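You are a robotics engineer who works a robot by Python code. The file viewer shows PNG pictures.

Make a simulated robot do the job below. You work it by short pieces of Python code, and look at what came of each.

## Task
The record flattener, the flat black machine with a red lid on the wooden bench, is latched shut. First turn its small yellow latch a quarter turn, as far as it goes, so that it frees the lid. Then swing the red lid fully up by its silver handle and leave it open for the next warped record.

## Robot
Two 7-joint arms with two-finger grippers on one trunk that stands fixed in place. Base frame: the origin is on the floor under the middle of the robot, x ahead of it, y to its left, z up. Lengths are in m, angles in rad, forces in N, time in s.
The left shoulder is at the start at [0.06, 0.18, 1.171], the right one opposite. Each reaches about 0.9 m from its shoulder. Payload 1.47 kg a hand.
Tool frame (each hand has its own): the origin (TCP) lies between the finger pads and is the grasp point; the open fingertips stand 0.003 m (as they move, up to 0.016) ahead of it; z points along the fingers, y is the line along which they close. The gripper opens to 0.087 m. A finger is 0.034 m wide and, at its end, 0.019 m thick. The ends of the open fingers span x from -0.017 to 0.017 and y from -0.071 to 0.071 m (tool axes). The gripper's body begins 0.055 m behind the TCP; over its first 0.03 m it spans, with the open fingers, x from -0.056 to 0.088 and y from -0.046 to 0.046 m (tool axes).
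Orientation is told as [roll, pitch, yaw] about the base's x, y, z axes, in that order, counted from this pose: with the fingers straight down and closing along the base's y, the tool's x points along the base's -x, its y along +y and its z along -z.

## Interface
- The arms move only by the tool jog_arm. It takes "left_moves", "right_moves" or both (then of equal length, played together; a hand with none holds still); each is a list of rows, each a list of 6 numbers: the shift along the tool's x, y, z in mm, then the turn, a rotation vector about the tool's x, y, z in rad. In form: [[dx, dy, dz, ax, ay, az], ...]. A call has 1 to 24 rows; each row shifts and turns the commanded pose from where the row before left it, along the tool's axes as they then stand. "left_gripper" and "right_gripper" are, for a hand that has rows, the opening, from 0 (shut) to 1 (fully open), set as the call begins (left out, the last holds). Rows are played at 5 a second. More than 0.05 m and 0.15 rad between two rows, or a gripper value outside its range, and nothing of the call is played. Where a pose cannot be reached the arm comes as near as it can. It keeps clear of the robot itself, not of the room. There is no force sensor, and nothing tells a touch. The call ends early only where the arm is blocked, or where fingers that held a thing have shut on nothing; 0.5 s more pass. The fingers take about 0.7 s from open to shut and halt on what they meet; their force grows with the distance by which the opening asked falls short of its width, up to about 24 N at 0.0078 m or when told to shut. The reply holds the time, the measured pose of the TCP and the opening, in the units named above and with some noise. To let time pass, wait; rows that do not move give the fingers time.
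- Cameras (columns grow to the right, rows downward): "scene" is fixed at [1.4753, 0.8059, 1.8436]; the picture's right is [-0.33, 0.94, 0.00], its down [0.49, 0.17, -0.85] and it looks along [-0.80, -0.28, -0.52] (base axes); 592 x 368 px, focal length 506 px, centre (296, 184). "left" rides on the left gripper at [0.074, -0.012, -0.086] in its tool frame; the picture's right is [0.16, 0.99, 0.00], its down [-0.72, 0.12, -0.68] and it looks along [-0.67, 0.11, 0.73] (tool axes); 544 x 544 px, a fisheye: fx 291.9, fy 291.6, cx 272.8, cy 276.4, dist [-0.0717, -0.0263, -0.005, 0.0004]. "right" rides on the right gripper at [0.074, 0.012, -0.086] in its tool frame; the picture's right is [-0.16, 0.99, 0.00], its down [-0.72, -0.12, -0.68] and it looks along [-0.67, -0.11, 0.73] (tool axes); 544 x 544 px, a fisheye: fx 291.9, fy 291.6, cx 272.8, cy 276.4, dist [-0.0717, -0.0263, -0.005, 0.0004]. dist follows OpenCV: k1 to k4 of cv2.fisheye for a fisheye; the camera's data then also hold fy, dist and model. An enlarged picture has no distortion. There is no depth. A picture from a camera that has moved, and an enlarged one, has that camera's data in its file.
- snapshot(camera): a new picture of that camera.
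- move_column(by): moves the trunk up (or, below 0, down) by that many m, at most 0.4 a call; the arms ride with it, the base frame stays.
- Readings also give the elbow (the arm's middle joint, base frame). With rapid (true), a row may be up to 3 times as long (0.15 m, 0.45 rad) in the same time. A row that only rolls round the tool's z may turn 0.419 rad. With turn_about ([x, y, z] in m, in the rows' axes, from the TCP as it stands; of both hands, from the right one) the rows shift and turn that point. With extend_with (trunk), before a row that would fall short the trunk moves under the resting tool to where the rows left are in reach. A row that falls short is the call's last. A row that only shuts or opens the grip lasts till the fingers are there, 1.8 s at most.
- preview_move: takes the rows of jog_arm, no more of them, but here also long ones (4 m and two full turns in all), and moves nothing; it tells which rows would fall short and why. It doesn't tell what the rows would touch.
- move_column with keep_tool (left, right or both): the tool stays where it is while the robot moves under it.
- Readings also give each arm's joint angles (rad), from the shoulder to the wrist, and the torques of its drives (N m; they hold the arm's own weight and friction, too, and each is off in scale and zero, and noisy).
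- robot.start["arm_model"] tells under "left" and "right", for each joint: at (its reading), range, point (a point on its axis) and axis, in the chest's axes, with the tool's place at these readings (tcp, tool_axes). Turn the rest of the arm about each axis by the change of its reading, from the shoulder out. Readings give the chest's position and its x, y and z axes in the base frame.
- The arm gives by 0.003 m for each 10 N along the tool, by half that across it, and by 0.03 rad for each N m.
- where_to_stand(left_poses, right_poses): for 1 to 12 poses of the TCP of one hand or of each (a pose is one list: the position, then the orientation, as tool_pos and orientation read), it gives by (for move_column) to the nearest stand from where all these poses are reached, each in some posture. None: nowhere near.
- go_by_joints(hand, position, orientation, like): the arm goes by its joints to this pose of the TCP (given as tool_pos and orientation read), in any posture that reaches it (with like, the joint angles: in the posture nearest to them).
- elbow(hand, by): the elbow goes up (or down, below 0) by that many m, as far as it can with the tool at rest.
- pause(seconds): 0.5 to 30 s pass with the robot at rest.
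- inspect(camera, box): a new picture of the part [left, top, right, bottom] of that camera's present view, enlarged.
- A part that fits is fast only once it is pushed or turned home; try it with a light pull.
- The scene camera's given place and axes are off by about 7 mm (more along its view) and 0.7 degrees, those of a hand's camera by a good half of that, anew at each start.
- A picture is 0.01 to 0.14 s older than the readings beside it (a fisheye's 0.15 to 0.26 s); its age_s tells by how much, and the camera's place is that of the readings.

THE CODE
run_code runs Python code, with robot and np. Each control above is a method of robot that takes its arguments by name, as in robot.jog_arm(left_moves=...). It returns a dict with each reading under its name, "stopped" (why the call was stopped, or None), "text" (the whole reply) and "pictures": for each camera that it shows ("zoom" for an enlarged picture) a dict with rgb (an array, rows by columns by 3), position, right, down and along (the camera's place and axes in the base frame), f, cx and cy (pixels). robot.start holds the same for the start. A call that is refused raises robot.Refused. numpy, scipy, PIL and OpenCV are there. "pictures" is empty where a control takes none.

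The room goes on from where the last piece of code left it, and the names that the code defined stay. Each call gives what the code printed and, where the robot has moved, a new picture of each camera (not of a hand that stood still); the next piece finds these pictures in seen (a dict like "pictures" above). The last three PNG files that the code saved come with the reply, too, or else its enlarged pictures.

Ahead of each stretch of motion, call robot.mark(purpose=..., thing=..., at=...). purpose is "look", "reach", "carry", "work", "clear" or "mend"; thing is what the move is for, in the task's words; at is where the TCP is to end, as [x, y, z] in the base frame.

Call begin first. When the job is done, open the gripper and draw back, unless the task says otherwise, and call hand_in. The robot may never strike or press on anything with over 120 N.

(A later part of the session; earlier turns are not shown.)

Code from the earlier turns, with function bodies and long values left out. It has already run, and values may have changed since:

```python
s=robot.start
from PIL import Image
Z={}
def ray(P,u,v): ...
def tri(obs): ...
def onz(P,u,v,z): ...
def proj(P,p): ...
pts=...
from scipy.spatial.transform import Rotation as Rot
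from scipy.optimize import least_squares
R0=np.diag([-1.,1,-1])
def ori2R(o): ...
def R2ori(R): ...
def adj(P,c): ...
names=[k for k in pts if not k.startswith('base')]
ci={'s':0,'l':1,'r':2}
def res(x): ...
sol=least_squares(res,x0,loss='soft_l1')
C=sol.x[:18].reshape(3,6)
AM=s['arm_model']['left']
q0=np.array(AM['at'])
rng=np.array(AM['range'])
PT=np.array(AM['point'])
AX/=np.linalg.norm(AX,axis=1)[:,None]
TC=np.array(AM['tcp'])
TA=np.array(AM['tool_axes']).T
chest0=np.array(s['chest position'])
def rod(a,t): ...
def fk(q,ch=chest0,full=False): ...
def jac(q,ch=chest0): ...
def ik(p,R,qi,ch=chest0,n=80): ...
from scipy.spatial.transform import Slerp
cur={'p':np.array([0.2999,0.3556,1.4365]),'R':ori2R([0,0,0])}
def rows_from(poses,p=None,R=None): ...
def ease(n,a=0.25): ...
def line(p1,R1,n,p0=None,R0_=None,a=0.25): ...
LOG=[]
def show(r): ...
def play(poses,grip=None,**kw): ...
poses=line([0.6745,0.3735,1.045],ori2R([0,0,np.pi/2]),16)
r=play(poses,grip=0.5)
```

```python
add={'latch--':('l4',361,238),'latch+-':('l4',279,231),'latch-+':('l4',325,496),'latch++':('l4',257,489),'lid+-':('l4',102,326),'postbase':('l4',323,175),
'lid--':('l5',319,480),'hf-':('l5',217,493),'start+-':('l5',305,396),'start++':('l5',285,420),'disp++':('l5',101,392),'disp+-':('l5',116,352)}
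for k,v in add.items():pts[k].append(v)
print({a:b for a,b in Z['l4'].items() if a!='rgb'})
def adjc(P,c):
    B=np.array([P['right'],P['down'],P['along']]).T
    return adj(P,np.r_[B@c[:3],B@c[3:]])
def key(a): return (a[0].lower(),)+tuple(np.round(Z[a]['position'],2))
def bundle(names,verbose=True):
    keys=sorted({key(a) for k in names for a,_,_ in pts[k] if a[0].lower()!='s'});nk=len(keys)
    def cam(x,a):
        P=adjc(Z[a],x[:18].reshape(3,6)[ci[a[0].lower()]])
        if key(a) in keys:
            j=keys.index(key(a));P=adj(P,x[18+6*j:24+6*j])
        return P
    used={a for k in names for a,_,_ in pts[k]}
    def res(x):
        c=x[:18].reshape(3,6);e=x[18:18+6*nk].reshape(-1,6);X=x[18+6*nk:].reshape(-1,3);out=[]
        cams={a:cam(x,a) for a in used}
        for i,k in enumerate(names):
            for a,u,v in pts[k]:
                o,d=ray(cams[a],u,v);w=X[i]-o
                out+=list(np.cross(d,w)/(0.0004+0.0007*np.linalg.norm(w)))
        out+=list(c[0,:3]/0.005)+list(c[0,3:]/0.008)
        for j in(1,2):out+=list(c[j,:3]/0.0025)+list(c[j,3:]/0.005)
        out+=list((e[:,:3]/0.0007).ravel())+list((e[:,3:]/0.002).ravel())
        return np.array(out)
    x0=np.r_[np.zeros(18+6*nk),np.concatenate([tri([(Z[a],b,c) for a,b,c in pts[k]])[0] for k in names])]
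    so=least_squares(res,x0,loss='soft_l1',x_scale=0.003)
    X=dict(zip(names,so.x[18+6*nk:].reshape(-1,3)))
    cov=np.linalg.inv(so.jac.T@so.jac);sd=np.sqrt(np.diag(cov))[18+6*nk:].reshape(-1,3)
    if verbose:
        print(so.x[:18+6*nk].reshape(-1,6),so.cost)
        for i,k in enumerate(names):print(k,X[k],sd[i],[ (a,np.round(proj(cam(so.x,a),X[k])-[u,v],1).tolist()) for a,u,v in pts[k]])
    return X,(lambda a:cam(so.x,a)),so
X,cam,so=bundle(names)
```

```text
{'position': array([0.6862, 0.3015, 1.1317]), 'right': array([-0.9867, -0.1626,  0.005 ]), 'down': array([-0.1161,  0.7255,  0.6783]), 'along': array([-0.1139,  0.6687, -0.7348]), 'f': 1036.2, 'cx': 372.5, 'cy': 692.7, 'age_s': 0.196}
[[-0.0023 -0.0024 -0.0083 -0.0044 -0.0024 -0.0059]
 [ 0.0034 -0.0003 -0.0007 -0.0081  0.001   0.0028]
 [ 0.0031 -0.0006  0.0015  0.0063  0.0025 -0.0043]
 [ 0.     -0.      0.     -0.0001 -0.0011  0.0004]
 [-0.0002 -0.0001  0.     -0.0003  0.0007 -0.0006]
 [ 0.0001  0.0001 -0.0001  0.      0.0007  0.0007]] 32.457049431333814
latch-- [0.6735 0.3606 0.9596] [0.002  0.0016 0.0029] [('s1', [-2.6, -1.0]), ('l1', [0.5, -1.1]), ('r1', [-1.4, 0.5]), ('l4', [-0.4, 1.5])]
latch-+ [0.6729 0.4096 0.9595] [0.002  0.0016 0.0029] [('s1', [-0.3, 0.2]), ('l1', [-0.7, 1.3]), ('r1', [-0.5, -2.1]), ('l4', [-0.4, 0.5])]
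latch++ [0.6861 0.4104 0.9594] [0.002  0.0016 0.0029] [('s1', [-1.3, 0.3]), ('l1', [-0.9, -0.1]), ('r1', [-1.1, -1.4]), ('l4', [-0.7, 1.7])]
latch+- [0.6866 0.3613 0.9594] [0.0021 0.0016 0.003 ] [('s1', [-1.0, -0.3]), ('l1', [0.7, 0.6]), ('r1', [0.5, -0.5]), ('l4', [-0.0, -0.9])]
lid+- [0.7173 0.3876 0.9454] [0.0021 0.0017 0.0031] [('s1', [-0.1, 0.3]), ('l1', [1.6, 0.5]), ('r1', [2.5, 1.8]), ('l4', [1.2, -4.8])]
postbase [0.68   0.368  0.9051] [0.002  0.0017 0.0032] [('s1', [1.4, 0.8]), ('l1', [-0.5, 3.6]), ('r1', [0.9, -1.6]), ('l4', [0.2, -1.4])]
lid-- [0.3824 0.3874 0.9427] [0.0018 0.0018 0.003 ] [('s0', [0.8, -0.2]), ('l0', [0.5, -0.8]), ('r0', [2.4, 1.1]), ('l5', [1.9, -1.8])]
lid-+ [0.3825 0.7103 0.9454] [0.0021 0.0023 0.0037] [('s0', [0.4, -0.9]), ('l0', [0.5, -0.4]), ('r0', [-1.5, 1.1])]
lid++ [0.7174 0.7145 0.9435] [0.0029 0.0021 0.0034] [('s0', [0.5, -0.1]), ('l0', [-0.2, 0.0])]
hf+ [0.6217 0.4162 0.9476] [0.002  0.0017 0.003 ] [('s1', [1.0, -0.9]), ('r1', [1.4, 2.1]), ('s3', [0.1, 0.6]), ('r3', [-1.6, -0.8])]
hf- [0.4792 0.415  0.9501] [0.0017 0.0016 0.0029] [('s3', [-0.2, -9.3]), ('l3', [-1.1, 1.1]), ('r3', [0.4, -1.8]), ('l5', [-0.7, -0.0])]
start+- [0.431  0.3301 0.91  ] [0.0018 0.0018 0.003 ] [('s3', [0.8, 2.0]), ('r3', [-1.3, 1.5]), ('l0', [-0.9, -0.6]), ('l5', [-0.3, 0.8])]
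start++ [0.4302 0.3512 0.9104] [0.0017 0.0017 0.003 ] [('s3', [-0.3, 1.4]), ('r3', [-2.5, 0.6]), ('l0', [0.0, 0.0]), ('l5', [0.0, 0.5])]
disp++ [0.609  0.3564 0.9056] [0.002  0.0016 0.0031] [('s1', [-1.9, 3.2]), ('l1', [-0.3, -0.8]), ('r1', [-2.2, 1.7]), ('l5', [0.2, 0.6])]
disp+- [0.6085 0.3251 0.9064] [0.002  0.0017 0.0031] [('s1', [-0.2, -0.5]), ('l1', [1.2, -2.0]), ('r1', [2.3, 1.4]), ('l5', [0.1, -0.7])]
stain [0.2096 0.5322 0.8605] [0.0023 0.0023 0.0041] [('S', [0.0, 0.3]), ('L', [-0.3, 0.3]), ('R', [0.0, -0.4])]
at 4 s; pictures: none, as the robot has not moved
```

```python
Z['l6']=robot.inspect(camera='left',box=[140,150,400,370])['pictures']['zoom']
Z['s5']=robot.inspect(camera='scene',box=[200,245,280,295])['pictures']['zoom']
P=Z['l6'];print({a:b for a,b in P.items() if a!='rgb'})
im=Image.fromarray(P['rgb']).resize((1088,1088),Image.LANCZOS);im=im.point(lambda v:255*(v/255)**0.6);im.save('a.png')
Image.fromarray(Z['s5']['rgb']).save('b.png')
```

```text
{'position': array([0.6862, 0.3015, 1.1317]), 'right': array([-0.9867, -0.1626,  0.005 ]), 'down': array([-0.1161,  0.7255,  0.6783]), 'along': array([-0.1139,  0.6687, -0.7348]), 'f': 505.7, 'cx': 279.1, 'cy': 311.0, 'age_s': 0.196}
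at 4 s; pictures: a.png, b.png
```

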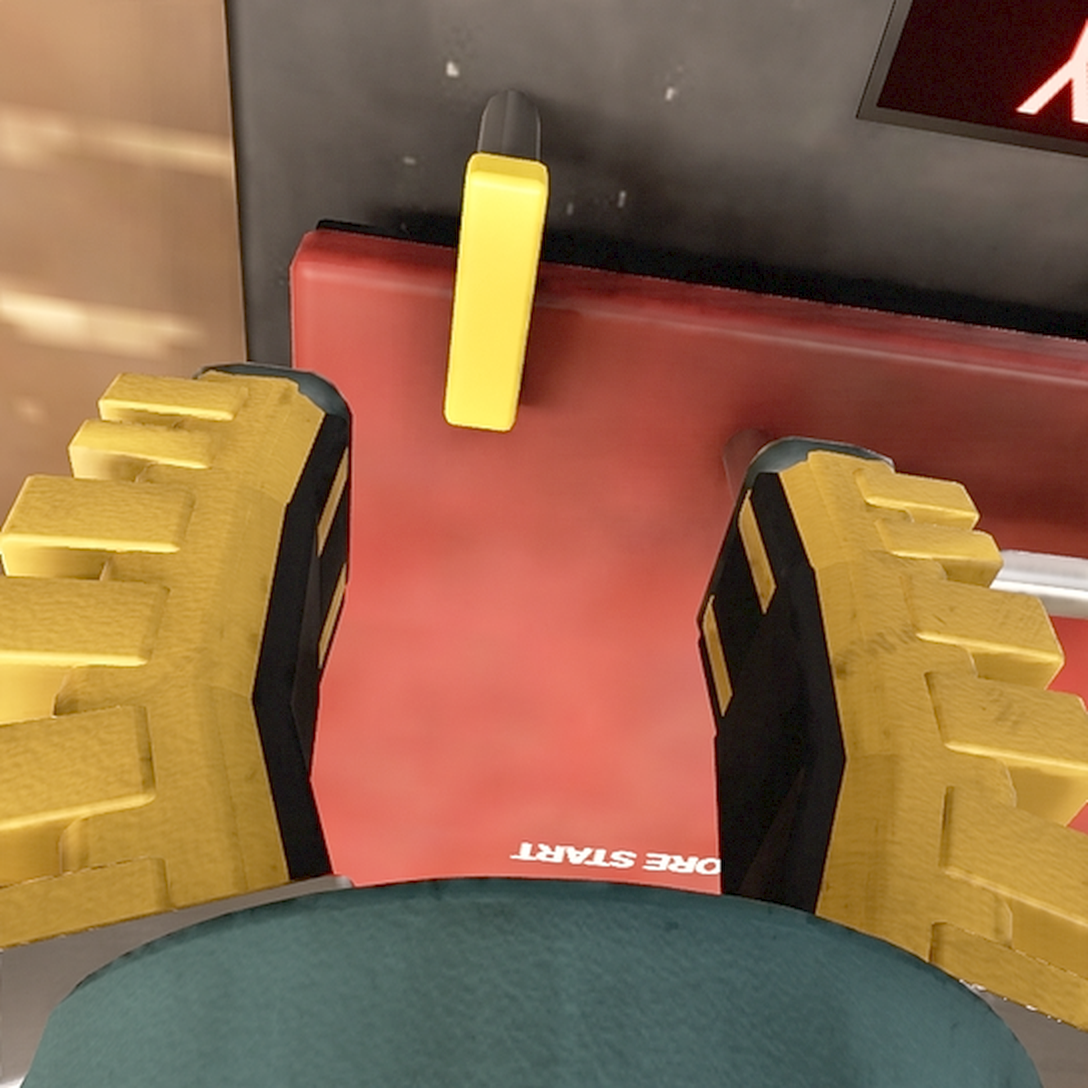

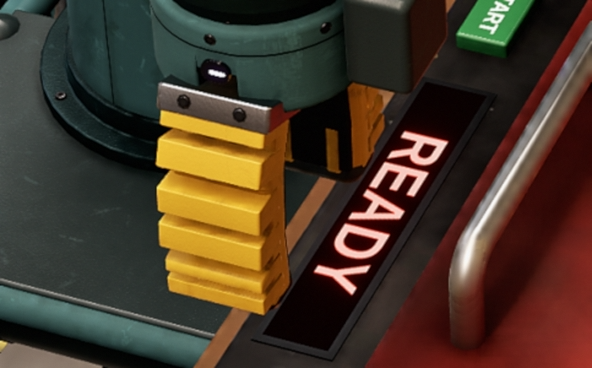

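```python
pT=np.array(r['left_tool_pos']);RT=ori2R(r['left_orientation'])
def toolplane(P,u,v,x,pT=pT,RT=RT):
    o,d=ray(P,u,v);o=RT.T@(o-pT);d=RT.T@d;return o+d*(x-o[0])/d[0]
for P in [Z['l6'],cam('l6')]:
    print('cam in tool',RT.T@(P['position']-pT))
    for a,b in [((99,402),(979,516)),((119,374),(963,484)),((69,447),(1001,561)),((0,537),(1063,657)),((252,694),(846,759)),((287,503),(815,570)),((326,414),(778,474))]:
        A_=toolplane(P,a[0]/2,a[1]/2,0.015);B_=toolplane(P,b[0]/2,b[1]/2,0.015);print(A_,B_,(A_[1]+B_[1])/2)
# the +x finger's tooth corners in scene and hand camera
for (a,b) in [((99,402),(168,276)),((119,374),(168,291)),((69,447),(166,256)),((0,537),(159,223))]:
    p,e=tri([(cam('l6'),a[0]/2,a[1]/2),(cam('s5'),*b)]);print(RT.T@(p-pT),e)
for u,v,x in [(168,291,0.014),(264,316,-0.014),(159,223,0.016),(260,250,-0.016),(157,183,0.016),(259,210,-0.016),(158,139,0.017),(261,163,-0.017),(160,85,0.017),(270,109,-0.017)]:
    print(toolplane(cam('s5'),u,v,x))
```

```text
cam in tool [ 0.0735 -0.012  -0.0868]
[ 0.015  -0.0487  0.0017] [0.015  0.0442 0.0025] -0.002253919174862777
[ 0.015  -0.0485  0.0073] [0.015  0.0442 0.0086] -0.002140306082041174
[ 0.015  -0.0488 -0.0064] [ 0.015   0.044  -0.0053] -0.002356407316443064
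[ 0.015  -0.0496 -0.0202] [ 0.015   0.0455 -0.0192] -0.0020622567042986595
[ 0.015  -0.0259 -0.0345] [ 0.015   0.0207 -0.0348] -0.0026011946596956066
[ 0.015  -0.0279 -0.0107] [ 0.015   0.0228 -0.0108] -0.0025534607617915886
[ 0.015  -0.027   0.0051] [0.015  0.0218 0.0054] -0.002613879077592819
cam in tool [ 0.0749 -0.0086 -0.0871]
[ 0.015  -0.0455  0.0023] [0.015  0.0484 0.0024] 0.0014741076221403103
[ 0.015  -0.0452  0.0079] [0.015  0.0484 0.0084] 0.0016076617134281289
[ 0.015  -0.0456 -0.0059] [ 0.015   0.0483 -0.0054] 0.0013425139114441563
[ 0.015  -0.0466 -0.0197] [ 0.015   0.0498 -0.0194] 0.0015903608130899173
[ 0.015  -0.0226 -0.0344] [ 0.015   0.0248 -0.0349] 0.001055358619221642
[ 0.015  -0.0245 -0.0103] [ 0.015   0.0269 -0.0108] 0.0011821404185267236
[ 0.015  -0.0235  0.0055] [0.015  0.0258 0.0055] 0.0011768384682651588
[ 0.0163 -0.0451  0.0009] [0.0004 0.0004]
[ 0.0164 -0.0453  0.0068] [0.0008 0.0008]
[ 0.0164 -0.0451 -0.0074] [0.0003 0.0003]
[ 0.0171 -0.0458 -0.0216] [0.0005 0.0005]
[ 0.014  -0.0508  0.0016]
[-0.014  -0.0419  0.0112]
[ 0.016  -0.0488 -0.0241]
[-0.016  -0.0448 -0.0194]
[ 0.016  -0.0476 -0.0394]
[-0.016  -0.0433 -0.0345]
[ 0.017  -0.0427 -0.0527]
[-0.017  -0.0415 -0.0522]
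[ 0.017  -0.0383 -0.0707]
[-0.017  -0.0331 -0.0667]
at 4 s; pictures: none, as the robot has not moved
```

```python
r=play(line([0.6812,0.3790,0.9675],ori2R([0,0,np.pi/2]),5))
Z['l7']=robot.inspect(camera='left',box=[180,150,360,330])['pictures']['zoom']
Z['s7']=robot.inspect(camera='scene',box=[200,265,296,325])['pictures']['zoom']
```

```text
t 5.2 stopped None pos [0.6796, 0.3807, 0.9671] ori [0.003, 0.001, 1.575] w 0.0449
 q [0.353, 1.014, 0.117, 0.979, -0.49, 1.1, 1.494] 
 tau [-7.51, -25.4, 3.5, -6.86, -0.07, 0.03, 0.07] elbow [0.3703, 0.339, 1.2849] chest [0.0303, -0.0004, 1.1702]
 cmd [0.6812 0.379  0.9675] [0.     0.     1.5708]
at 5 s; pictures: scene, left, 031_zoom.png, 032_zoom.png
```

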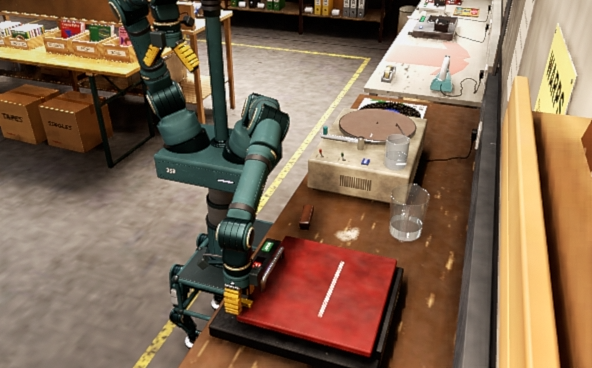

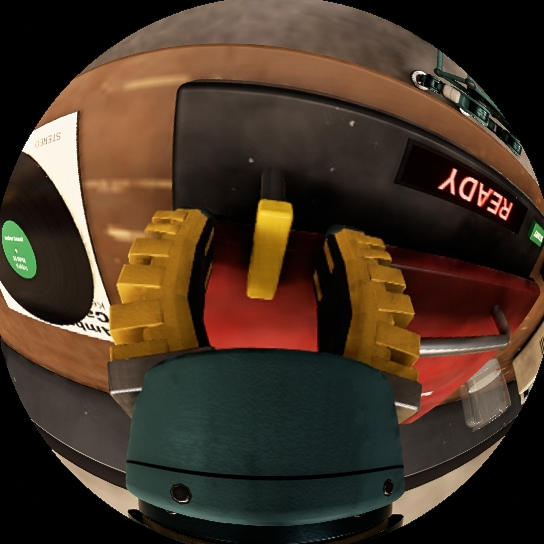

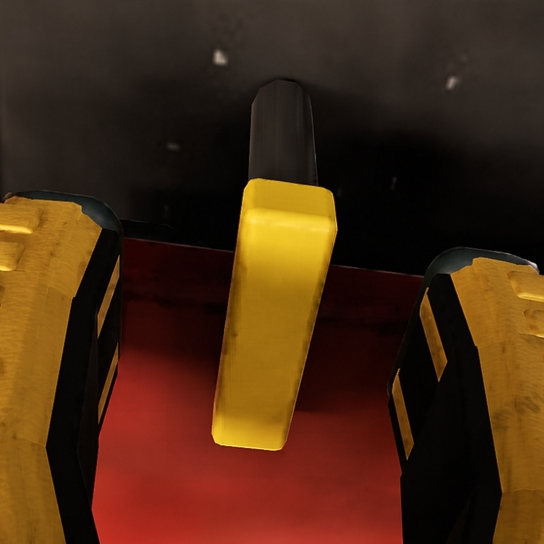

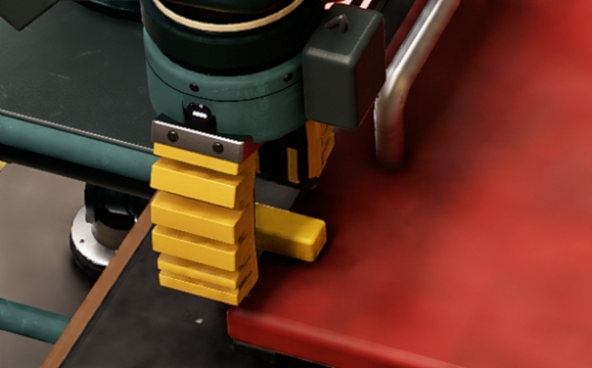

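```python
add={'latch--':('l7',337,228),'latch+-':('l7',241,214),'latch-+':('l7',284,450),'latch++':('l7',212,443),'postbase':('l7',282,108)}
for k,v in add.items():pts[k].append(v)
X,cam,so=bundle(names)
for k in add:
    print(k,tri([(Z[a],u,v) for a,u,v in pts[k][-2:]]))
```

```text
[[-0.0021 -0.0015 -0.009  -0.0035 -0.0026 -0.0062]
 [ 0.0029 -0.0007 -0.0012 -0.0082  0.0014  0.003 ]
 [ 0.0028 -0.0006  0.0013  0.007   0.0024 -0.0047]
 [ 0.      0.     -0.     -0.0001 -0.0007  0.0006]
 [-0.0009  0.     -0.0002 -0.0002  0.0015 -0.0006]
 [ 0.0006 -0.0002  0.0002  0.0001 -0.0005 -0.0002]
 [ 0.0001  0.0001 -0.0001 -0.      0.0007  0.0007]] 35.09114447467223
latch-- [0.6729 0.3605 0.9595] [0.002  0.0016 0.0028] [('s1', [-2.3, -2.0]), ('l1', [0.8, -0.6]), ('r1', [-0.8, 0.7]), ('l4', [0.4, 3.5]), ('l7', [-0.7, -2.2])]
latch-+ [0.6725 0.4095 0.9587] [0.002  0.0016 0.0027] [('s1', [-0.3, 0.9]), ('l1', [-0.7, 0.9]), ('r1', [-0.9, -2.5]), ('l4', [-0.2, -0.3]), ('l7', [-0.4, 1.1])]
latch++ [0.6858 0.4103 0.9584] [0.002  0.0016 0.0027] [('s1', [-1.4, 1.8]), ('l1', [-0.9, -0.8]), ('r1', [-1.8, -1.9]), ('l4', [-0.8, 0.1]), ('l7', [-0.3, 2.3])]
latch+- [0.6863 0.3611 0.9588] [0.0021 0.0016 0.0028] [('s1', [-1.1, 0.3]), ('l1', [0.8, 0.8]), ('r1', [0.3, -0.2]), ('l4', [-0.6, -0.7]), ('l7', [0.8, -0.1])]
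lid+- [0.7169 0.3874 0.9448] [0.0021 0.0017 0.0029] [('s1', [-0.2, 0.5]), ('l1', [1.6, 0.6]), ('r1', [2.4, 1.9]), ('l4', [1.4, -4.6])]
postbase [0.6794 0.3678 0.9049] [0.002  0.0016 0.0031] [('s1', [1.7, -0.2]), ('l1', [-0.4, 3.8]), ('r1', [1.3, -1.6]), ('l4', [1.2, -0.2]), ('l7', [-1.0, -1.4])]
lid-- [0.3817 0.3871 0.9426] [0.0018 0.0018 0.0029] [('s0', [0.8, -0.3]), ('l0', [0.5, -0.8]), ('r0', [2.4, 1.1]), ('l5', [1.9, -1.8])]
lid-+ [0.3818 0.7103 0.9451] [0.0021 0.0024 0.0036] [('s0', [0.3, -0.9]), ('l0', [0.5, -0.4]), ('r0', [-1.5, 1.0])]
lid++ [0.717  0.7146 0.943 ] [0.0029 0.0021 0.0033] [('s0', [0.5, -0.1]), ('l0', [-0.2, 0.0])]
hf+ [0.6211 0.416  0.9472] [0.002  0.0017 0.0029] [('s1', [1.0, -0.9]), ('r1', [1.4, 2.1]), ('s3', [0.1, 0.6]), ('r3', [-1.6, -0.8])]
hf- [0.4786 0.4147 0.9499] [0.0017 0.0016 0.0028] [('s3', [-0.2, -9.6]), ('l3', [-1.1, 1.2]), ('r3', [0.5, -1.9]), ('l5', [-0.7, -0.1])]
start+- [0.4303 0.3298 0.9098] [0.0018 0.0018 0.0029] [('s3', [0.8, 1.8]), ('r3', [-1.3, 1.4]), ('l0', [-1.0, -0.6]), ('l5', [-0.4, 0.9])]
start++ [0.4295 0.3508 0.9103] [0.0017 0.0017 0.0029] [('s3', [-0.3, 1.1]), ('r3', [-2.4, 0.5]), ('l0', [-0.0, 0.0]), ('l5', [-0.0, 0.5])]
disp++ [0.6085 0.3561 0.9052] [0.002  0.0016 0.003 ] [('s1', [-1.9, 3.2]), ('l1', [-0.4, -0.8]), ('r1', [-2.2, 1.7]), ('l5', [0.2, 0.6])]
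disp+- [0.6079 0.3248 0.906 ] [0.002  0.0017 0.003 ] [('s1', [-0.2, -0.5]), ('l1', [1.0, -2.0]), ('r1', [2.1, 1.3]), ('l5', [0.1, -0.6])]
stain [0.2088 0.532  0.8604] [0.0022 0.0024 0.0041] [('S', [0.0, 0.3]), ('L', [-0.3, 0.3]), ('R', [0.0, -0.4])]
latch-- (array([0.6773, 0.3572, 0.9674]), array([0.0007, 0.0007]))
latch+- (array([0.6898, 0.3601, 0.962 ]), array([0.0008, 0.0008]))
latch-+ (array([0.676 , 0.4089, 0.9589]), array([0.001, 0.001]))
latch++ (array([0.689 , 0.4103, 0.9576]), array([0.001, 0.001]))
postbase (array([0.6836, 0.3636, 0.9176]), array([0.001, 0.001]))
at 5 s; pictures: none, as the robot has not moved
```

```python
r=play([(cur['p'],cur['R'])],grip=0.09)
Z['l8']=robot.inspect(camera='left',box=[180,150,360,330])['pictures']['zoom']
piv=cur['p']+np.array([0,-0.0127,0]);pL=cur['p'].copy();RL=cur['R'].copy()
def latchpose(a):
    M=Rot.from_rotvec([0,0,a]).as_matrix();return (piv+M@(pL-piv),M@RL)
robot.mark(purpose='work',thing='yellow latch',at=[float(a) for a in latchpose(-np.pi/2)[0]])
r=play([latchpose(-0.05),latchpose(-0.10)])
Z['l9']=robot.inspect(camera='left',box=[180,150,360,330])['pictures']['zoom']
```

```text
t 5.9 stopped None pos [0.6791, 0.3808, 0.9675] ori [0.005, 0.002, 1.572] w 0.012
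 q [0.353, 1.012, 0.117, 0.983, -0.49, 1.1, 1.494] 
 tau [-8.03, -25.08, 3.94, -7.09, -0.01, -0.23, 0.02] elbow [0.3688, 0.3406, 1.2848] chest [0.0302, -0.0004, 1.1702]
 cmd [0.6812 0.379  0.9675] [0.     0.     1.5708]
t 6.9 stopped None pos [0.6804, 0.3793, 0.9674] ori [-0.003, -0.005, 1.468] w 0.0114
 q [0.358, 1.012, 0.131, 0.986, -0.508, 1.091, 1.4] 
 tau [-8.97, -22.25, 4.51, -6.37, 0.36, -0.04, -0.02] elbow [0.3712, 0.3388, 1.2854] chest [0.0301, -0.0003, 1.1702]
 cmd [0.6825 0.3789 0.9675] [0.     0.     1.4708]
at 7 s; pictures: scene, left, 035_zoom.png, 037_zoom.png
```

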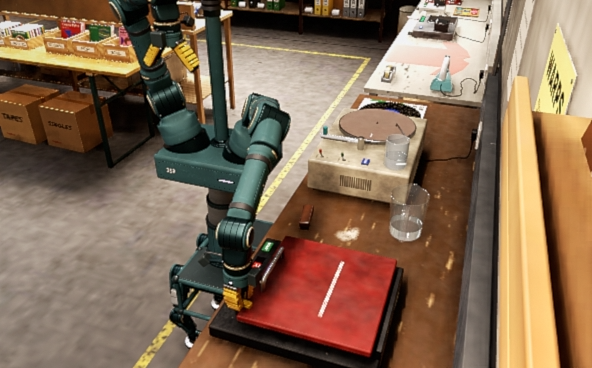

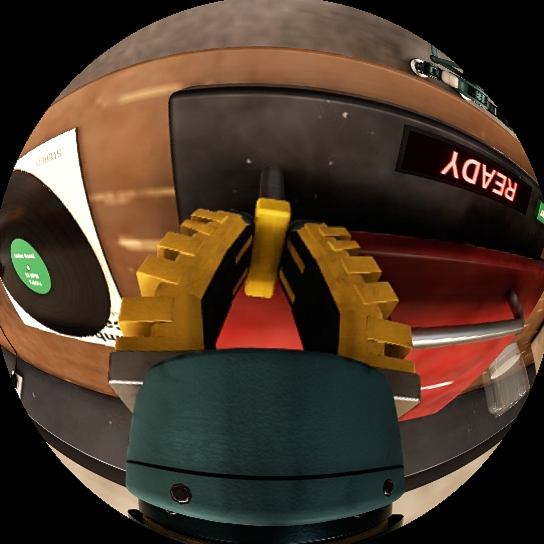

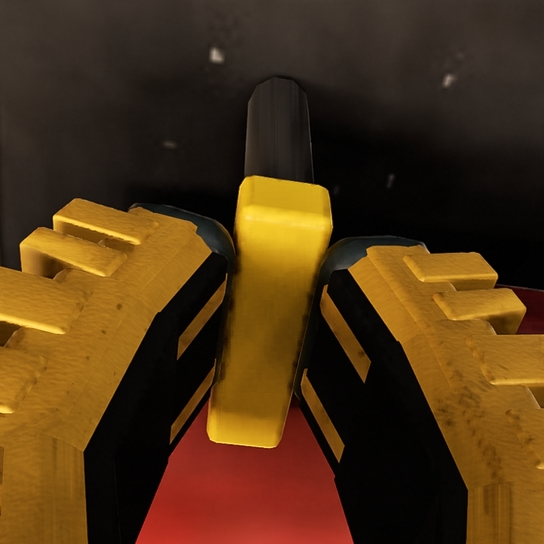

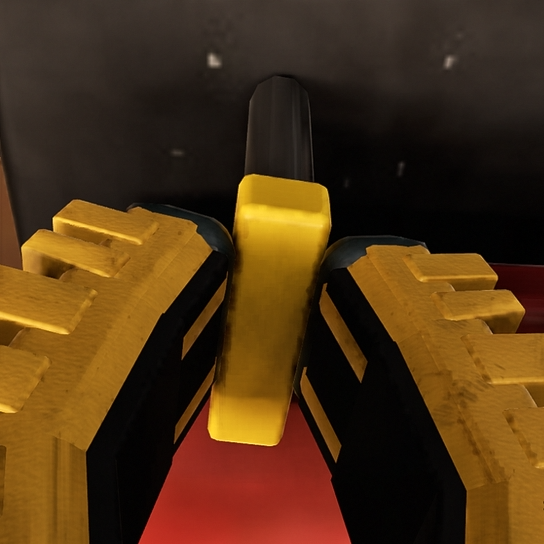

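```python
r=play([latchpose(-0.10-(np.pi/2-0.10)*t) for t in ease(13,0.2)])
Z['l10']=robot.inspect(camera='left',box=[180,150,360,330])['pictures']['zoom']
Z['s10']=robot.inspect(camera='scene',box=[200,265,296,325])['pictures']['zoom']
```

```text
t 9.8 stopped None pos [0.6932, 0.3659, 0.9689] ori [0.005, 0.001, 0.0] w 0.011
 q [0.428, 1.07, 0.36, 0.923, -0.719, 1.18, 0.023] 
 tau [-8.91, -24.68, 5.54, -5.88, 0.15, -0.17, -0.02] elbow [0.3705, 0.3478, 1.2638] chest [0.0303, -0.0003, 1.1706]
 cmd [0.6939 0.3663 0.9675] [ 0.  0. -0.]
at 10 s; pictures: scene, left, 040_zoom.png, 041_zoom.png
```

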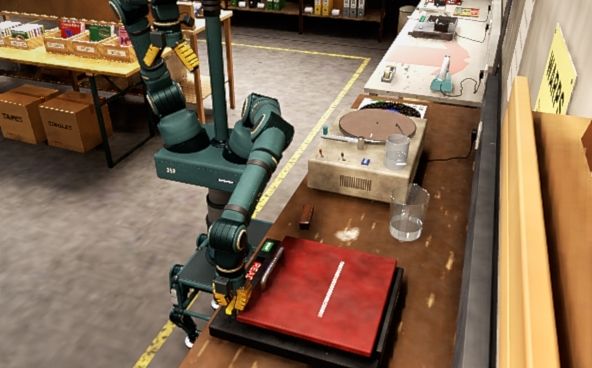

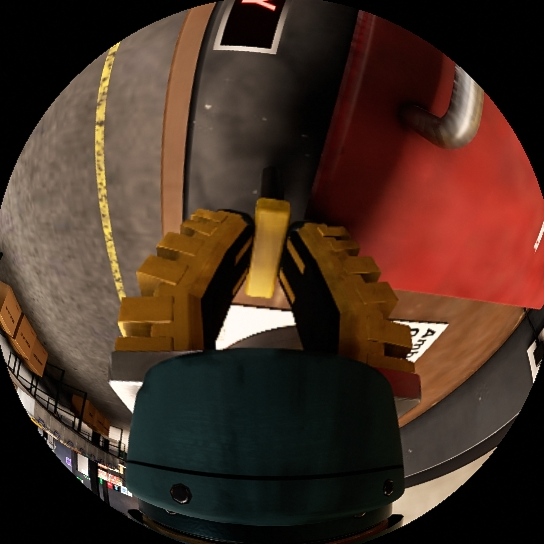

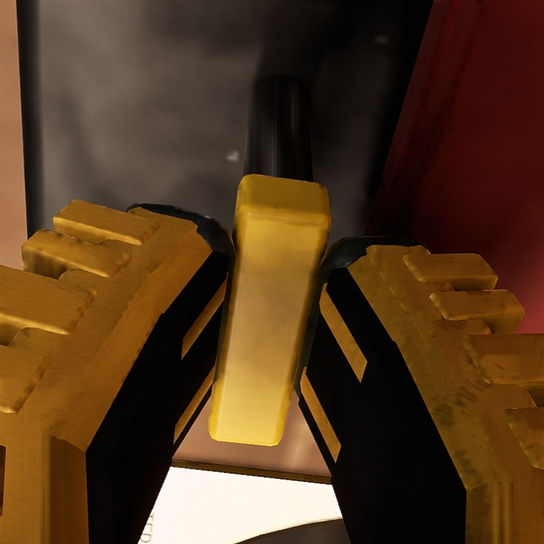

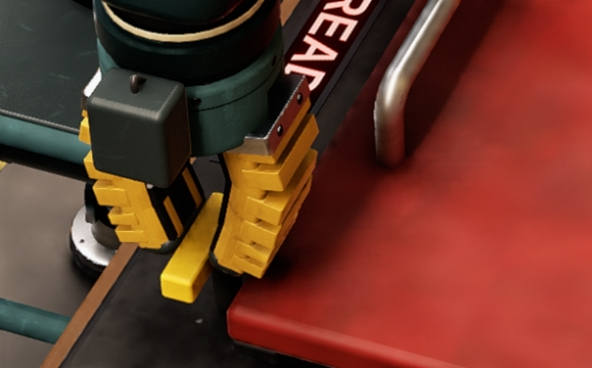

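```python
Z['L10']=seen['left']
Z['l10b']=robot.inspect(camera='left',box=[340,40,500,200])['pictures']['zoom']
r=play([latchpose(-np.pi/2-0.03),latchpose(-np.pi/2-0.06)])
Z['l11']=robot.inspect(camera='left',box=[180,150,360,330])['pictures']['zoom']
```

```text
t 10.4 stopped None pos [0.6931, 0.3659, 0.9693] ori [-0.002, -0.003, -0.054] w 0.0115
 q [0.433, 1.07, 0.37, 0.925, -0.723, 1.18, -0.03] 
 tau [-9.58, -24.1, 6.56, -5.6, 0.41, -0.21, -0.17] elbow [0.3721, 0.3482, 1.2648] chest [0.0301, -0.0001, 1.1706]
 cmd [0.6939 0.3655 0.9675] [ 0.    0.   -0.06]
at 10 s; pictures: scene, left, 043_zoom.png, 045_zoom.png
```

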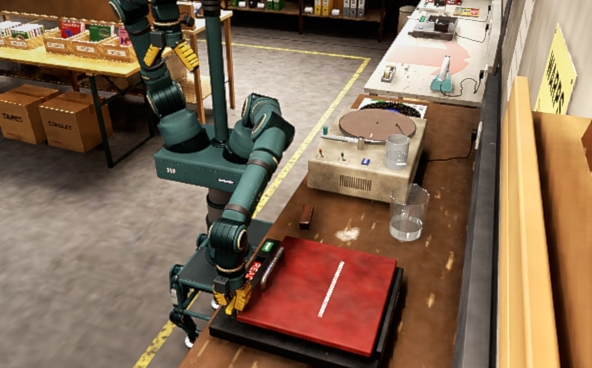

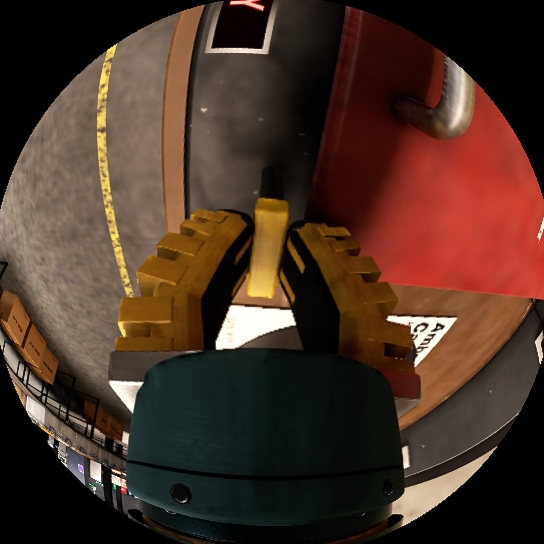

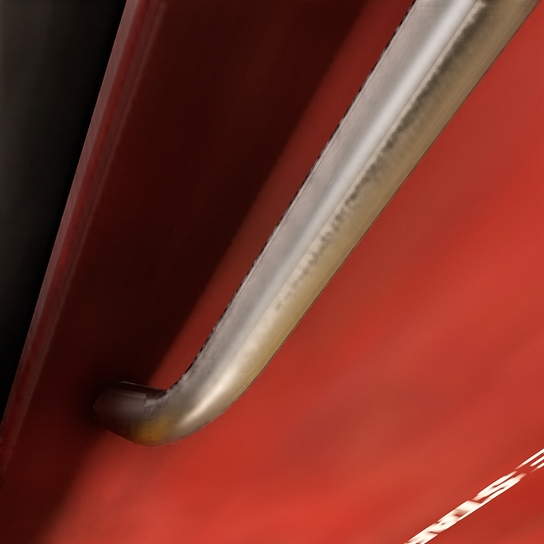

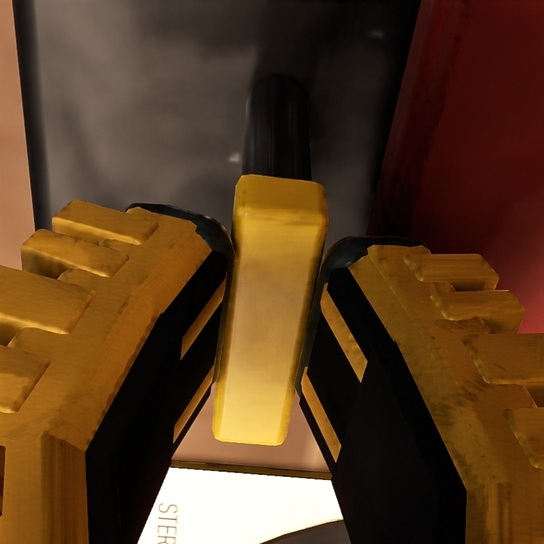

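```python
Z['L11']=seen['left']
cL=so.x[6:12].copy();cL[0]=0.0021
def lcam(P): return adjc(P,cL)
cS=so.x[0:6].copy();cR=so.x[12:18].copy()
def scam(P): return adjc(P,cS)
def rcam(P): return adjc(P,cR)
pT=np.array(r['left_tool_pos']);RT=ori2R(r['left_orientation'])
for u,v in [(133,206),(195,224),(212,250),(228,258),(160,315),(87,450),(52,216),(72,199),(20,245),(350,268),(400,347),(467,488),(497,275),(524,315)]:
    print((u,v),toolplane(lcam(Z['l11']),u,v,0.015,pT,RT))
for u,v in [(136,271),(120,298),(118,322),(110,353),(109,382),(397,295),(411,330),(420,377)]:
    print((u,v),toolplane(lcam(Z['L11']),u,v,0.017,pT,RT))
A=[];b=[]
for P,u,v in [(scam(Z['s3']),264,170),(scam(Z['s3']),230,228),(lcam(Z['l3']),258,325),(lcam(Z['l3']),240,420),(rcam(Z['r3']),203,335),(rcam(Z['r3']),186,395),(lcam(Z['l10b']),476,0),(lcam(Z['l10b']),337,200),(lcam(Z['l5']),180,508)]:
    o,d=ray(P,u,v);n=np.array([-d[2],d[1]]);n/=np.linalg.norm(n);A.append(n);b.append(n@o[1:])
A=np.array(A);b=np.array(b);yz=np.linalg.lstsq(A,b,rcond=None)[0];print('bar',yz,A@yz-b)
for u,v in [(414,0),(538,0),(290,200),(384,200)]:
    o,d=ray(lcam(Z['l10b']),u,v);n=np.array([-d[2],d[1]]);n/=np.linalg.norm(n);print(n@(yz-o[1:]))
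Z['s12']=robot.inspect(camera='scene',box=[335,315,415,368])['pictures']['zoom']
Z['s13']=robot.inspect(camera='scene',box=[350,245,430,295])['pictures']['zoom']
Z['r12']=robot.inspect(camera='right',box=[470,100,520,150])['pictures']['zoom']
```

```text
(133, 206) [ 0.015  -0.0209  0.0133]
(195, 224) [ 0.015  -0.0117  0.0107]
(212, 250) [ 0.015  -0.0089  0.0046]
(228, 258) [ 0.015  -0.0066  0.0032]
(160, 315) [ 0.015  -0.0144 -0.011 ]
(87, 450) [ 0.015  -0.0192 -0.034 ]
(52, 216) [ 0.015  -0.0313  0.0078]
(72, 199) [ 0.015  -0.0295  0.0129]
(20, 245) [ 0.015  -0.0337 -0.0001]
(350, 268) [0.015  0.0106 0.0047]
(400, 347) [ 0.015   0.0159 -0.0116]
(467, 488) [ 0.015   0.0206 -0.0339]
(497, 275) [0.015  0.033  0.0079]
(524, 315) [ 0.015   0.0349 -0.0013]
(136, 271) [ 0.017  -0.0407 -0.0282]
(120, 298) [ 0.017  -0.042  -0.0394]
(118, 322) [ 0.017  -0.0397 -0.0473]
(110, 353) [ 0.017  -0.039  -0.0568]
(109, 382) [ 0.017  -0.037  -0.0645]
(397, 295) [ 0.017   0.0418 -0.0261]
(411, 330) [ 0.017   0.0425 -0.0406]
(420, 377) [ 0.017   0.0406 -0.0572]
bar [0.4152 0.9826] [-0.0002 -0.0005  0.0007  0.0004  0.0004 -0.0005 -0.0012 -0.0005  0.0012]
0.004690935680387732
-0.00653450399347777
0.00520458997974202
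-0.005796493923876879
at 10 s; pictures: 047_zoom.png, 048_zoom.png, 049_zoom.png
```

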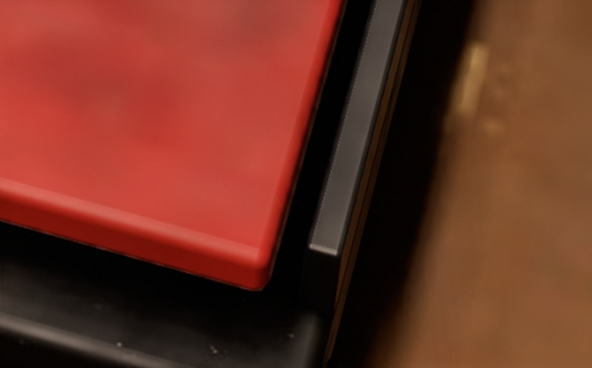

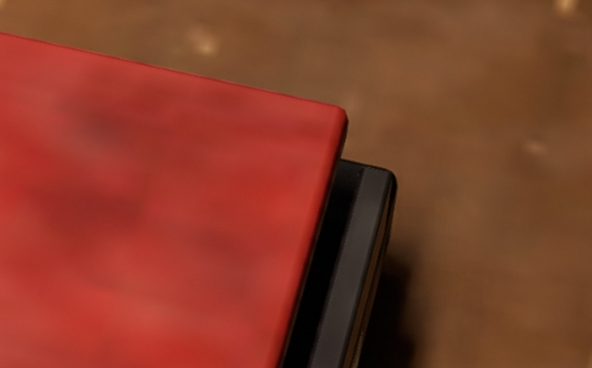

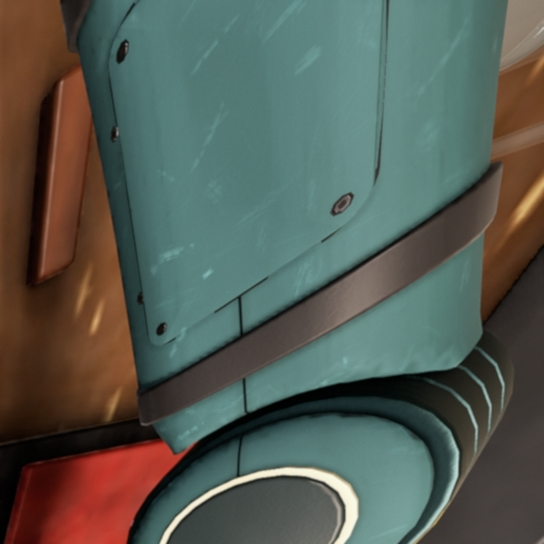

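```python
P=scam(Z['s12'])
def onx(P,u,v,x):
    o,d=ray(P,u,v);return o+d*(x-o[0])/d[0]
for u,v in [(268,262),(262,291),(308,247),(337,255),(330,312)]:print((u,v),onx(P,u,v,0.7185))
def handcloud(w=0.010):
    pts_=[];dw=(w-0.0115)/2
    zs=np.array([0.0155,0.013,0.008,0.003,0,-0.011,-0.028,-0.04,-0.057]);yo=np.array([0.022,0.030,0.032,0.033,0.0343,0.037,0.041,0.042,0.040]);yi=np.array([0.008,0.006,0.006,0.006,0.007,0.0125,0.017,0.019,0.02]);hw=np.array([0.013,0.015,0.016,0.016,0.016,0.017,0.017,0.017,0.017])
    for z in np.linspace(-0.057,0.0155,30):
        f=lambda a:np.interp(z,zs[::-1],a[::-1]);k=(z+0.075)/0.085
        for y in np.linspace(f(yi)+0.004,f(yo),6):
            for x in(-1,0,1):
                for sg in(-1,1):pts_.append([x*f(hw),sg*(y+dw*k),z])
    nf=len(pts_)
    for z in np.linspace(-0.06,-0.2,12):
        for a in np.linspace(0,2*np.pi,24,endpoint=False):pts_.append([0.037*np.cos(a),0.037*np.sin(a),z])
    for x in(-0.056,-0.035):
        for y in(-0.018,0,0.018):
            for z in(-0.055,-0.08,-0.1):pts_.append([x,y,z])
    for a in(-1,0,1):
        for b in(-1,0,1):
            for c in(-0.028,0.003):pts_.append(np.array([0.074,-0.012,-0.086])+0.017*a*np.array([0.16,0.99,0])+0.017*b*np.array([-0.72,0.12,-0.68])+c*np.array([-0.67,0.11,0.73]))
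    return np.array(pts_),nf
BAR=np.array([0.4152,0.9826]);HG=np.array([0.715,0.938])
def Rx(a):return Rot.from_rotvec([a,0,0]).as_matrix()
def Ry(a):return Rot.from_rotvec([0,a,0]).as_matrix()
def grasp(theta,psi,beta,xg,zg=0.008,hg=None,dr=0,flip=False):
    hg=HG if hg is None else hg
    h=np.r_[xg,hg];v=np.r_[0,BAR-hg];v=v*(1+dr/np.linalg.norm(v));g=h+Rx(-theta)@v
    R=Rx(-psi)@Ry(-beta)@R0
    if flip:R=R@np.diag([-1,-1,1])
    return g-zg*R[:,2],R
def boxd(p,lo,hi):
    q=np.maximum(lo-p,p-hi);return np.linalg.norm(np.maximum(q,0),axis=1)+np.minimum(q.max(1),0)
post=np.array([[0.480,BAR[0],z] for z in np.linspace(0.946,0.968,8)]+[[0.495-0.015*np.cos(a),BAR[0],0.9676+0.015*np.sin(a)] for a in np.linspace(0,1.2,8)])
def clear(p,R,theta,w=0.010,hg=None):
    hg=HG if hg is None else hg
    c,nf=HC[w] if w in HC else HC.setdefault(w,handcloud(w));W=c@R.T+p;h=np.r_[0,hg];W=(W-h)@Rx(theta).T+h
    d=boxd(W,np.array([0.382,0.386,0.928]),np.array([0.719,0.715,0.946]))
    dp=np.linalg.norm(W[:,None]-post[None],axis=2).min()-0.0055
    return np.round(np.array([d[:nf].min(),d[nf:].min(),dp])*1000,1)
HC={}
D=np.pi/180
sh=np.array([0.0604,0.1793,1.229])
for beta in(30,40,50,60):
  for xg in(0.51,0.52,0.53):
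    for phi in(60,75,85):
        cl=clear(*grasp(0,-phi*D,beta*D,xg),0)
        th=60
        while th<120:
            p,R=grasp(th*D,(th-phi)*D,beta*D,xg)
            if np.linalg.norm(p-0.1924*R[:,2]-sh)>0.699:break
            th+=0.5
        print(beta,xg,phi,cl,th)
```

```text
(268, 262) [0.7185 0.7132 0.9479]
(262, 291) [0.7185 0.7124 0.9339]
(308, 247) [0.7185 0.725  0.9597]
(337, 255) [0.7185 0.7342 0.9597]
(330, 312) [0.7185 0.7345 0.933 ]
30 0.51 60 [ 5.4 26.9  4.3] 79.5
30 0.51 75 [ 3.3 15.9  4.1] 84.5
30 0.51 85 [-1.8  8.9  4.1] 88.0
30 0.52 60 [ 5.4 26.9 10. ] 78.5
30 0.52 75 [ 3.3 15.9 10. ] 83.5
30 0.52 85 [-1.8  8.9  9.9] 87.0
30 0.53 60 [ 5.4 26.9 17.7] 77.5
30 0.53 75 [ 3.3 15.9 17.6] 83.0
30 0.53 85 [-1.8  8.9 17.6] 86.5
40 0.51 60 [ 4.4 14.7  4.5] 83.0
40 0.51 75 [1.7 9.5 3.1] 87.5
40 0.51 85 [-2.5  7.   1.5] 91.0
40 0.52 60 [ 4.4 14.7  9.8] 82.5
40 0.52 75 [1.7 9.5 9.8] 87.0
40 0.52 85 [-2.5  7.   9.1] 90.5
40 0.53 60 [ 4.4 13.7 16.2] 81.5
40 0.53 75 [ 1.7  7.2 16. ] 86.0
40 0.53 85 [-2.5  3.9 16. ] 89.5
50 0.51 60 [3.4 4.7 2.9] 87.0
50 0.51 75 [0.1 4.3 0.1] 91.0
50 0.51 85 [-3.4  5.2 -1.9] 94.0
50 0.52 60 [3.4 4.7 9.5] 86.0
50 0.52 75 [0.1 4.3 6.8] 90.5
50 0.52 85 [-3.4  5.2  4.5] 93.5
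50 0.53 60 [ 3.4  1.1 14.5] 85.5
50 0.53 75 [ 0.1  0.6 13.4] 89.5
50 0.53 85 [-3.4  1.7 11. ] 92.5
60 0.51 60 [ 2.4 -5.1  0.4] 91.0
60 0.51 75 [-1.7 -0.8 -3.2] 94.5
60 0.51 85 [-4.1  3.2 -4.9] 97.0
60 0.52 60 [ 2.4 -5.1  5.7] 90.5
60 0.52 75 [-1.7 -0.8  1.9] 93.5
60 0.52 85 [-4.1  2.2 -0.7] 96.0
60 0.53 60 [ 2.4 -6.6 11.1] 89.5
60 0.53 75 [-1.7 -5.8  7.2] 93.0
60 0.53 85 [-4.1 -0.5  4.1] 95.5
at 10 s; pictures: none, as the robot has not moved
```

```python
for z in(0.92,0.925,0.93,0.935,0.94):
    a=onz(scam(Z['s12']),308,247,z);a2=onz(scam(Z['s12']),337,255,z);b=onz(scam(Z['s13']),362,167,z);print(z,a,a2,b,(a[0]+b[0])/2)
print(onz(scam(Z['s12']),268,262,0.945),onz(scam(Z['s13']),346,108,0.945))
r10=LOG[-2]
for u,v in[(229,187),(218,225),(212,250),(211,258),(218,267),(243,275),(262,277)]:
    print(toolplane(scam(Z['s10']),u,v,-0.015,np.array(r10['left_tool_pos']),ori2R(r10['left_orientation'])))
def sched(th):
    t=th/90
    psi=-12+27*(1-(1-min(t,1))**2);beta=25+23*t;zg=0.003+0.006*t
    return psi*D,beta*D,zg
chU=chest0+[0,0,0.058]
q=np.array(r['left_joint angles'])
psi,beta,zg=sched(0);pg,Rg=grasp(0,psi,beta,0.516,zg)
for p,R in line(pg+[0,0,0.045],Rg,8,p0=cur['p']+[0,0,0.058]):q,e=ik(p,R,q,chU);print(q,round(e,4))
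for th in range(0,95,5):
    psi,beta,zg=sched(th);p,R=grasp(th*D,psi,beta,0.516,zg);q,e=ik(p,R,q,chU);print(th,p,q,round(e,4),clear(p,R,th*D),fk(q,chU,True)[2][3])
```

```text
0.92 [0.6844 0.7214 0.92  ] [0.6844 0.731  0.92  ] [0.3836 0.7203 0.92  ] 0.5339935965430778
0.925 [0.6887 0.7219 0.925 ] [0.6887 0.7314 0.925 ] [0.3895 0.7208 0.925 ] 0.5390951423069155
0.93 [0.693  0.7223 0.93  ] [0.693  0.7318 0.93  ] [0.3954 0.7213 0.93  ] 0.5441966880707529
0.935 [0.6973 0.7228 0.935 ] [0.6973 0.7322 0.935 ] [0.4013 0.7217 0.935 ] 0.5492982338345906
0.94 [0.7016 0.7232 0.94  ] [0.7016 0.7326 0.94  ] [0.4072 0.7222 0.94  ] 0.5543997795984281
[0.716  0.7129 0.945 ] [0.3822 0.7114 0.945 ]
[-0.015   0.0217 -0.0338]
[-0.015   0.0155 -0.0118]
[-0.015   0.0119  0.0028]
[-0.015   0.0112  0.0074]
[-0.015   0.0139  0.0113]
[-0.015   0.0246  0.012 ]
[-0.015   0.0328  0.0102]
[ 0.4468  1.0327  0.3658  1.0032 -0.7348  1.1291 -0.0094] 0.0
[ 0.4859  0.9304  0.3494  1.2082 -0.7706  0.9832  0.0586] 0.0
[ 0.5213  0.8159  0.3159  1.4303 -0.8331  0.8057  0.1467] 0.0
[ 0.5362  0.7162  0.262   1.6184 -0.9192  0.6365  0.2482] 0.0
[ 0.5194  0.6276  0.172   1.7838 -1.0465  0.4681  0.387 ] 0.0
[ 0.4356  0.5527  0.003   1.932  -1.2728  0.2901  0.6302] 0.0
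[ 0.3138  0.5156 -0.1911  2.0336 -1.7468  0.1647  1.1221] 0.0
[ 0.3825  0.4976 -0.1231  2.0658 -1.9545  0.1951  1.3016] 0.0
0 [0.5147 0.4146 0.9853] [ 0.5529  0.6034  0.044   2.0469 -2.2194  0.291   1.5072] 0.0 [15.5 63.7  9.3] [0.2633 0.3905 1.4478]
5 [0.5145 0.4198 1.0115] [ 0.5198  0.534  -0.0127  2.0482 -2.1419  0.1762  1.4491] 0.0 [14.6 60.5  9.2] [0.249  0.382  1.4677]
10 [0.5143 0.4271 1.0372] [ 0.4059  0.4772 -0.1714  2.0385 -2.0336  0.0298  1.378 ] 0.0 [13.8 57.   9.1] [0.2416 0.364  1.4872]
15 [0.5141 0.4367 1.0622] [ 0.2145  0.4501 -0.4302  2.0181 -2.0163 -0.1443  1.4104] 0.0 [12.9 53.5  9.1] [0.2418 0.3387 1.5034]
20 [0.5138 0.4484 1.0862] [ 0.1296  0.4249 -0.5653  1.9875 -2.0938 -0.2699  1.5074] 0.0 [12.  49.8  9. ] [0.2352 0.3289 1.513 ]
25 [0.5136 0.4622 1.1091] [ 0.1005  0.3989 -0.6363  1.9473 -2.1602 -0.3734  1.5815] 0.0 [11.  46.1  8.9] [0.2265 0.327  1.5192]
30 [0.5133 0.4779 1.1307] [ 0.0986  0.3777 -0.6787  1.8979 -2.2067 -0.4695  1.6341] 0.0 [10.1 42.2  8.8] [0.2187 0.3285 1.5228]
35 [0.513  0.4954 1.1509] [ 0.1147  0.3642 -0.7043  1.8399 -2.2349 -0.5625  1.6707] 0.0 [ 9.2 38.2  8.7] [0.213  0.3318 1.524 ]
40 [0.5127 0.5145 1.1695] [ 0.1446  0.3602 -0.7191  1.7736 -2.2469 -0.6543  1.6953] 0.0 [ 8.3 34.2  8.5] [0.2099 0.3365 1.5231]
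45 [0.5124 0.5352 1.1863] [ 0.1854  0.3662 -0.7268  1.6995 -2.2453 -0.7455  1.7117] 0.0 [ 7.5 30.1  8.4] [0.2096 0.3424 1.5201]
50 [0.5121 0.5573 1.2013] [ 0.2353  0.3823 -0.7296  1.6176 -2.2323 -0.8359  1.7232] 0.0 [ 6.7 26.2  8.3] [0.2119 0.3497 1.5147]
55 [0.5118 0.5806 1.2142] [ 0.2932  0.4081 -0.7285  1.5277 -2.2102 -0.9247  1.7327] 0.0 [ 5.9 22.5  8.2] [0.2161 0.3586 1.5069]
60 [0.5115 0.6048 1.2252] [ 0.3582  0.4429 -0.7241  1.4296 -2.1809 -1.0111  1.7429] 0.0 [ 5.3 19.   8.1] [0.2216 0.3695 1.4964]
65 [0.5111 0.6299 1.2339] [ 0.4296  0.4862 -0.7163  1.3221 -2.1461 -1.0941  1.7562] 0.0 [ 4.8 15.8  8. ] [0.2275 0.3824 1.4829]
70 [0.5108 0.6557 1.2404] [ 0.507   0.5376 -0.7052  1.2036 -2.1071 -1.1725  1.7749] 0.0 [ 4.4 12.9  7.9] [0.233  0.3976 1.4661]
75 [0.5104 0.6819 1.2447] [ 0.5901  0.5978 -0.6906  1.0707 -2.0648 -1.2458  1.8014] 0.0 [ 3.9 10.3  7.8] [0.2372 0.415  1.4454]
80 [0.5101 0.7083 1.2466] [ 0.68    0.669  -0.6724  0.9165 -2.0199 -1.3139  1.8399] 0.0 [3.5 8.2 7.4] [0.2392 0.4349 1.4198]
85 [0.5097 0.7348 1.2463] [ 0.7809  0.7576 -0.6499  0.7237 -1.9722 -1.3786  1.8989] 0.0 [2.7 6.6 6.2] [0.2375 0.4578 1.3865]
90 [0.5093 0.7612 1.2436] [ 0.9211  0.9015 -0.6177  0.3979 -1.9166 -1.4551  2.0249] 0.0 [0.6 5.5 4.8] [0.2273 0.4885 1.3305]
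at 10 s; pictures: none, as the robot has not moved
```

```python
from scipy.interpolate import PchipInterpolator as Pc
fpsi=Pc([0,15,30,50,70,90,120],[-8,5,14,18,18,16,16]);fbeta=Pc([0,15,30,50,70,90,120],[10,10,12,22,37,50,52]);fzg=Pc([0,30,60,90,120],[0.001,0.001,0.004,0.008,0.008])
def sched(th): return float(fpsi(th))*D,float(fbeta(th))*D,float(fzg(th))
for chU in [chest0+[0,0,0.058]]:
    q=np.array(r['left_joint angles'])
    psi,beta,zg=sched(0);pg,Rg=grasp(0,psi,beta,0.515,zg)
    for p,R in line(pg+[0,0,0.045],Rg,8,p0=cur['p']+[0,0,0.058]):q,e=ik(p,R,q,chU);print(q,round(e,4))
    for th in range(0,95,5):
        psi,beta,zg=sched(th);p,R=grasp(th*D,psi,beta,0.515,zg);q,e=ik(p,R,q,chU);print(th,p,q,round(e,4),clear(p,R,th*D),fk(q,chU,True)[2][3])
print(clear(pg,Rg,0,w=0.039))
```

```text
[ 0.4443  1.0403  0.3662  0.9871 -0.7309  1.1468 -0.0147] 0.0
[ 0.4796  0.9554  0.3539  1.1555 -0.7515  1.0499  0.0381] 0.0
[ 0.5174  0.8579  0.3338  1.3423 -0.7843  0.9345  0.0996] 0.0
[ 0.5472  0.7714  0.3085  1.5029 -0.8238  0.828   0.1572] 0.0
[ 0.5698  0.6923  0.2767  1.6456 -0.8718  0.7267  0.2155] 0.0
[ 0.5846  0.6189  0.2361  1.775  -0.9314  0.6285  0.2787] 0.0
[ 0.5897  0.5673  0.1983  1.865  -0.9867  0.5563  0.3327] 0.0
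[ 0.59    0.5507  0.184   1.8937 -1.0079  0.5324  0.3526] 0.0
0 [0.5148 0.4151 0.9836] [ 0.5615  0.6429  0.1115  1.881  -1.1094  0.4517  0.4531] 0.0 [17.3 88.   8.4] [0.2726 0.3922 1.4371]
5 [0.5148 0.4202 1.0095] [ 0.6917  0.5986  0.2566  1.8534 -0.9141  0.5178  0.2293] 0.0 [17.2 87.9  8.4] [0.2475 0.4093 1.4429]
10 [0.5148 0.4275 1.035 ] [ 0.8047  0.5689  0.3801  1.8145 -0.7551  0.5962  0.0538] 0.0 [17.  87.6  8.4] [0.2267 0.4215 1.4466]
15 [0.5148 0.437  1.0597] [ 0.8951  0.5489  0.4764  1.7657 -0.6277  0.6813 -0.0818] 0.0 [16.6 87.   8.4] [0.2104 0.4297 1.4491]
20 [0.5148 0.4487 1.0834] [ 0.9703  0.536   0.5517  1.7095 -0.5214  0.7658 -0.192 ] 0.0 [16.1 86.   8.4] [0.1972 0.4359 1.4506]
25 [0.5148 0.4623 1.1061] [ 1.0335  0.5283  0.6103  1.6488 -0.4332  0.8447 -0.2819] 0.0 [15.5 84.5  8.4] [0.1864 0.4409 1.4512]
30 [0.5148 0.4779 1.1275] [ 1.0806  0.5226  0.6506  1.5869 -0.3692  0.9145 -0.3488] 0.0 [14.3 82.2  8.5] [0.1781 0.4443 1.4517]
35 [0.5147 0.4953 1.1476] [ 1.1217  0.5178  0.6819  1.5272 -0.3187  0.9684 -0.4048] 0.0 [12.7 77.5  8.5] [0.1709 0.447  1.4521]
40 [0.5146 0.5144 1.1663] [ 1.1657  0.5163  0.7119  1.4691 -0.269   1.0062 -0.46  ] 0.0 [11.1 71.4  8.5] [0.1635 0.4504 1.4516]
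45 [0.5143 0.5351 1.1834] [ 1.2081  0.5194  0.739   1.4103 -0.2241  1.0333 -0.5118] 0.0 [ 9.7 64.1  8.5] [0.1567 0.4543 1.4499]
50 [0.514  0.5572 1.1987] [ 1.2443  0.5276  0.7613  1.3488 -0.1887  1.0541 -0.5585] 0.0 [ 8.3 56.2  8.4] [0.1512 0.4585 1.4468]
55 [0.5136 0.5805 1.2121] [ 1.278   0.5416  0.7823  1.286  -0.1573  1.0664 -0.6045] 0.0 [ 6.9 47.4  8.3] [0.1465 0.4636 1.4422]
60 [0.513  0.6048 1.2233] [ 1.3118  0.5635  0.8052  1.2214 -0.1242  1.0708 -0.6525] 0.0 [ 5.8 37.7  8.2] [0.142  0.47   1.4352]
65 [0.5124 0.6299 1.2323] [ 1.3399  0.595   0.8276  1.1495 -0.094   1.0761 -0.6993] 0.0 [ 4.9 28.3  8.1] [0.1388 0.4776 1.4254]
70 [0.5117 0.6557 1.2392] [ 1.3557  0.6367  0.8458  1.0632 -0.0717  1.091  -0.7416] 0.0 [ 4.3 20.6  7.9] [0.1383 0.4859 1.4124]
75 [0.5108 0.682  1.2438] [ 1.3644  0.6847  0.8633  0.971  -0.0538  1.103  -0.7854] 0.0 [ 4.  14.2  7.8] [0.1393 0.4942 1.3973]
80 [0.5099 0.7084 1.2459] [ 1.3665  0.7389  0.8812  0.873  -0.0392  1.1113 -0.8334] 0.0 [3.4 8.8 7.3] [0.1421 0.5022 1.3799]
85 [0.5092 0.7348 1.2455] [ 1.3434  0.8066  0.8894  0.7372 -0.0372  1.1469 -0.8765] 0.0 [2.6 5.4 5.3] [0.1517 0.5091 1.3581]
90 [0.5089 0.761  1.2427] [ 1.2529  0.9133  0.8708  0.4701 -0.0636  1.2707 -0.9058] 0.0 [0.4 4.3 3.7] [0.1823 0.5108 1.3239]
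[15.7 88.  19.4]
at 10 s; pictures: none, as the robot has not moved
```

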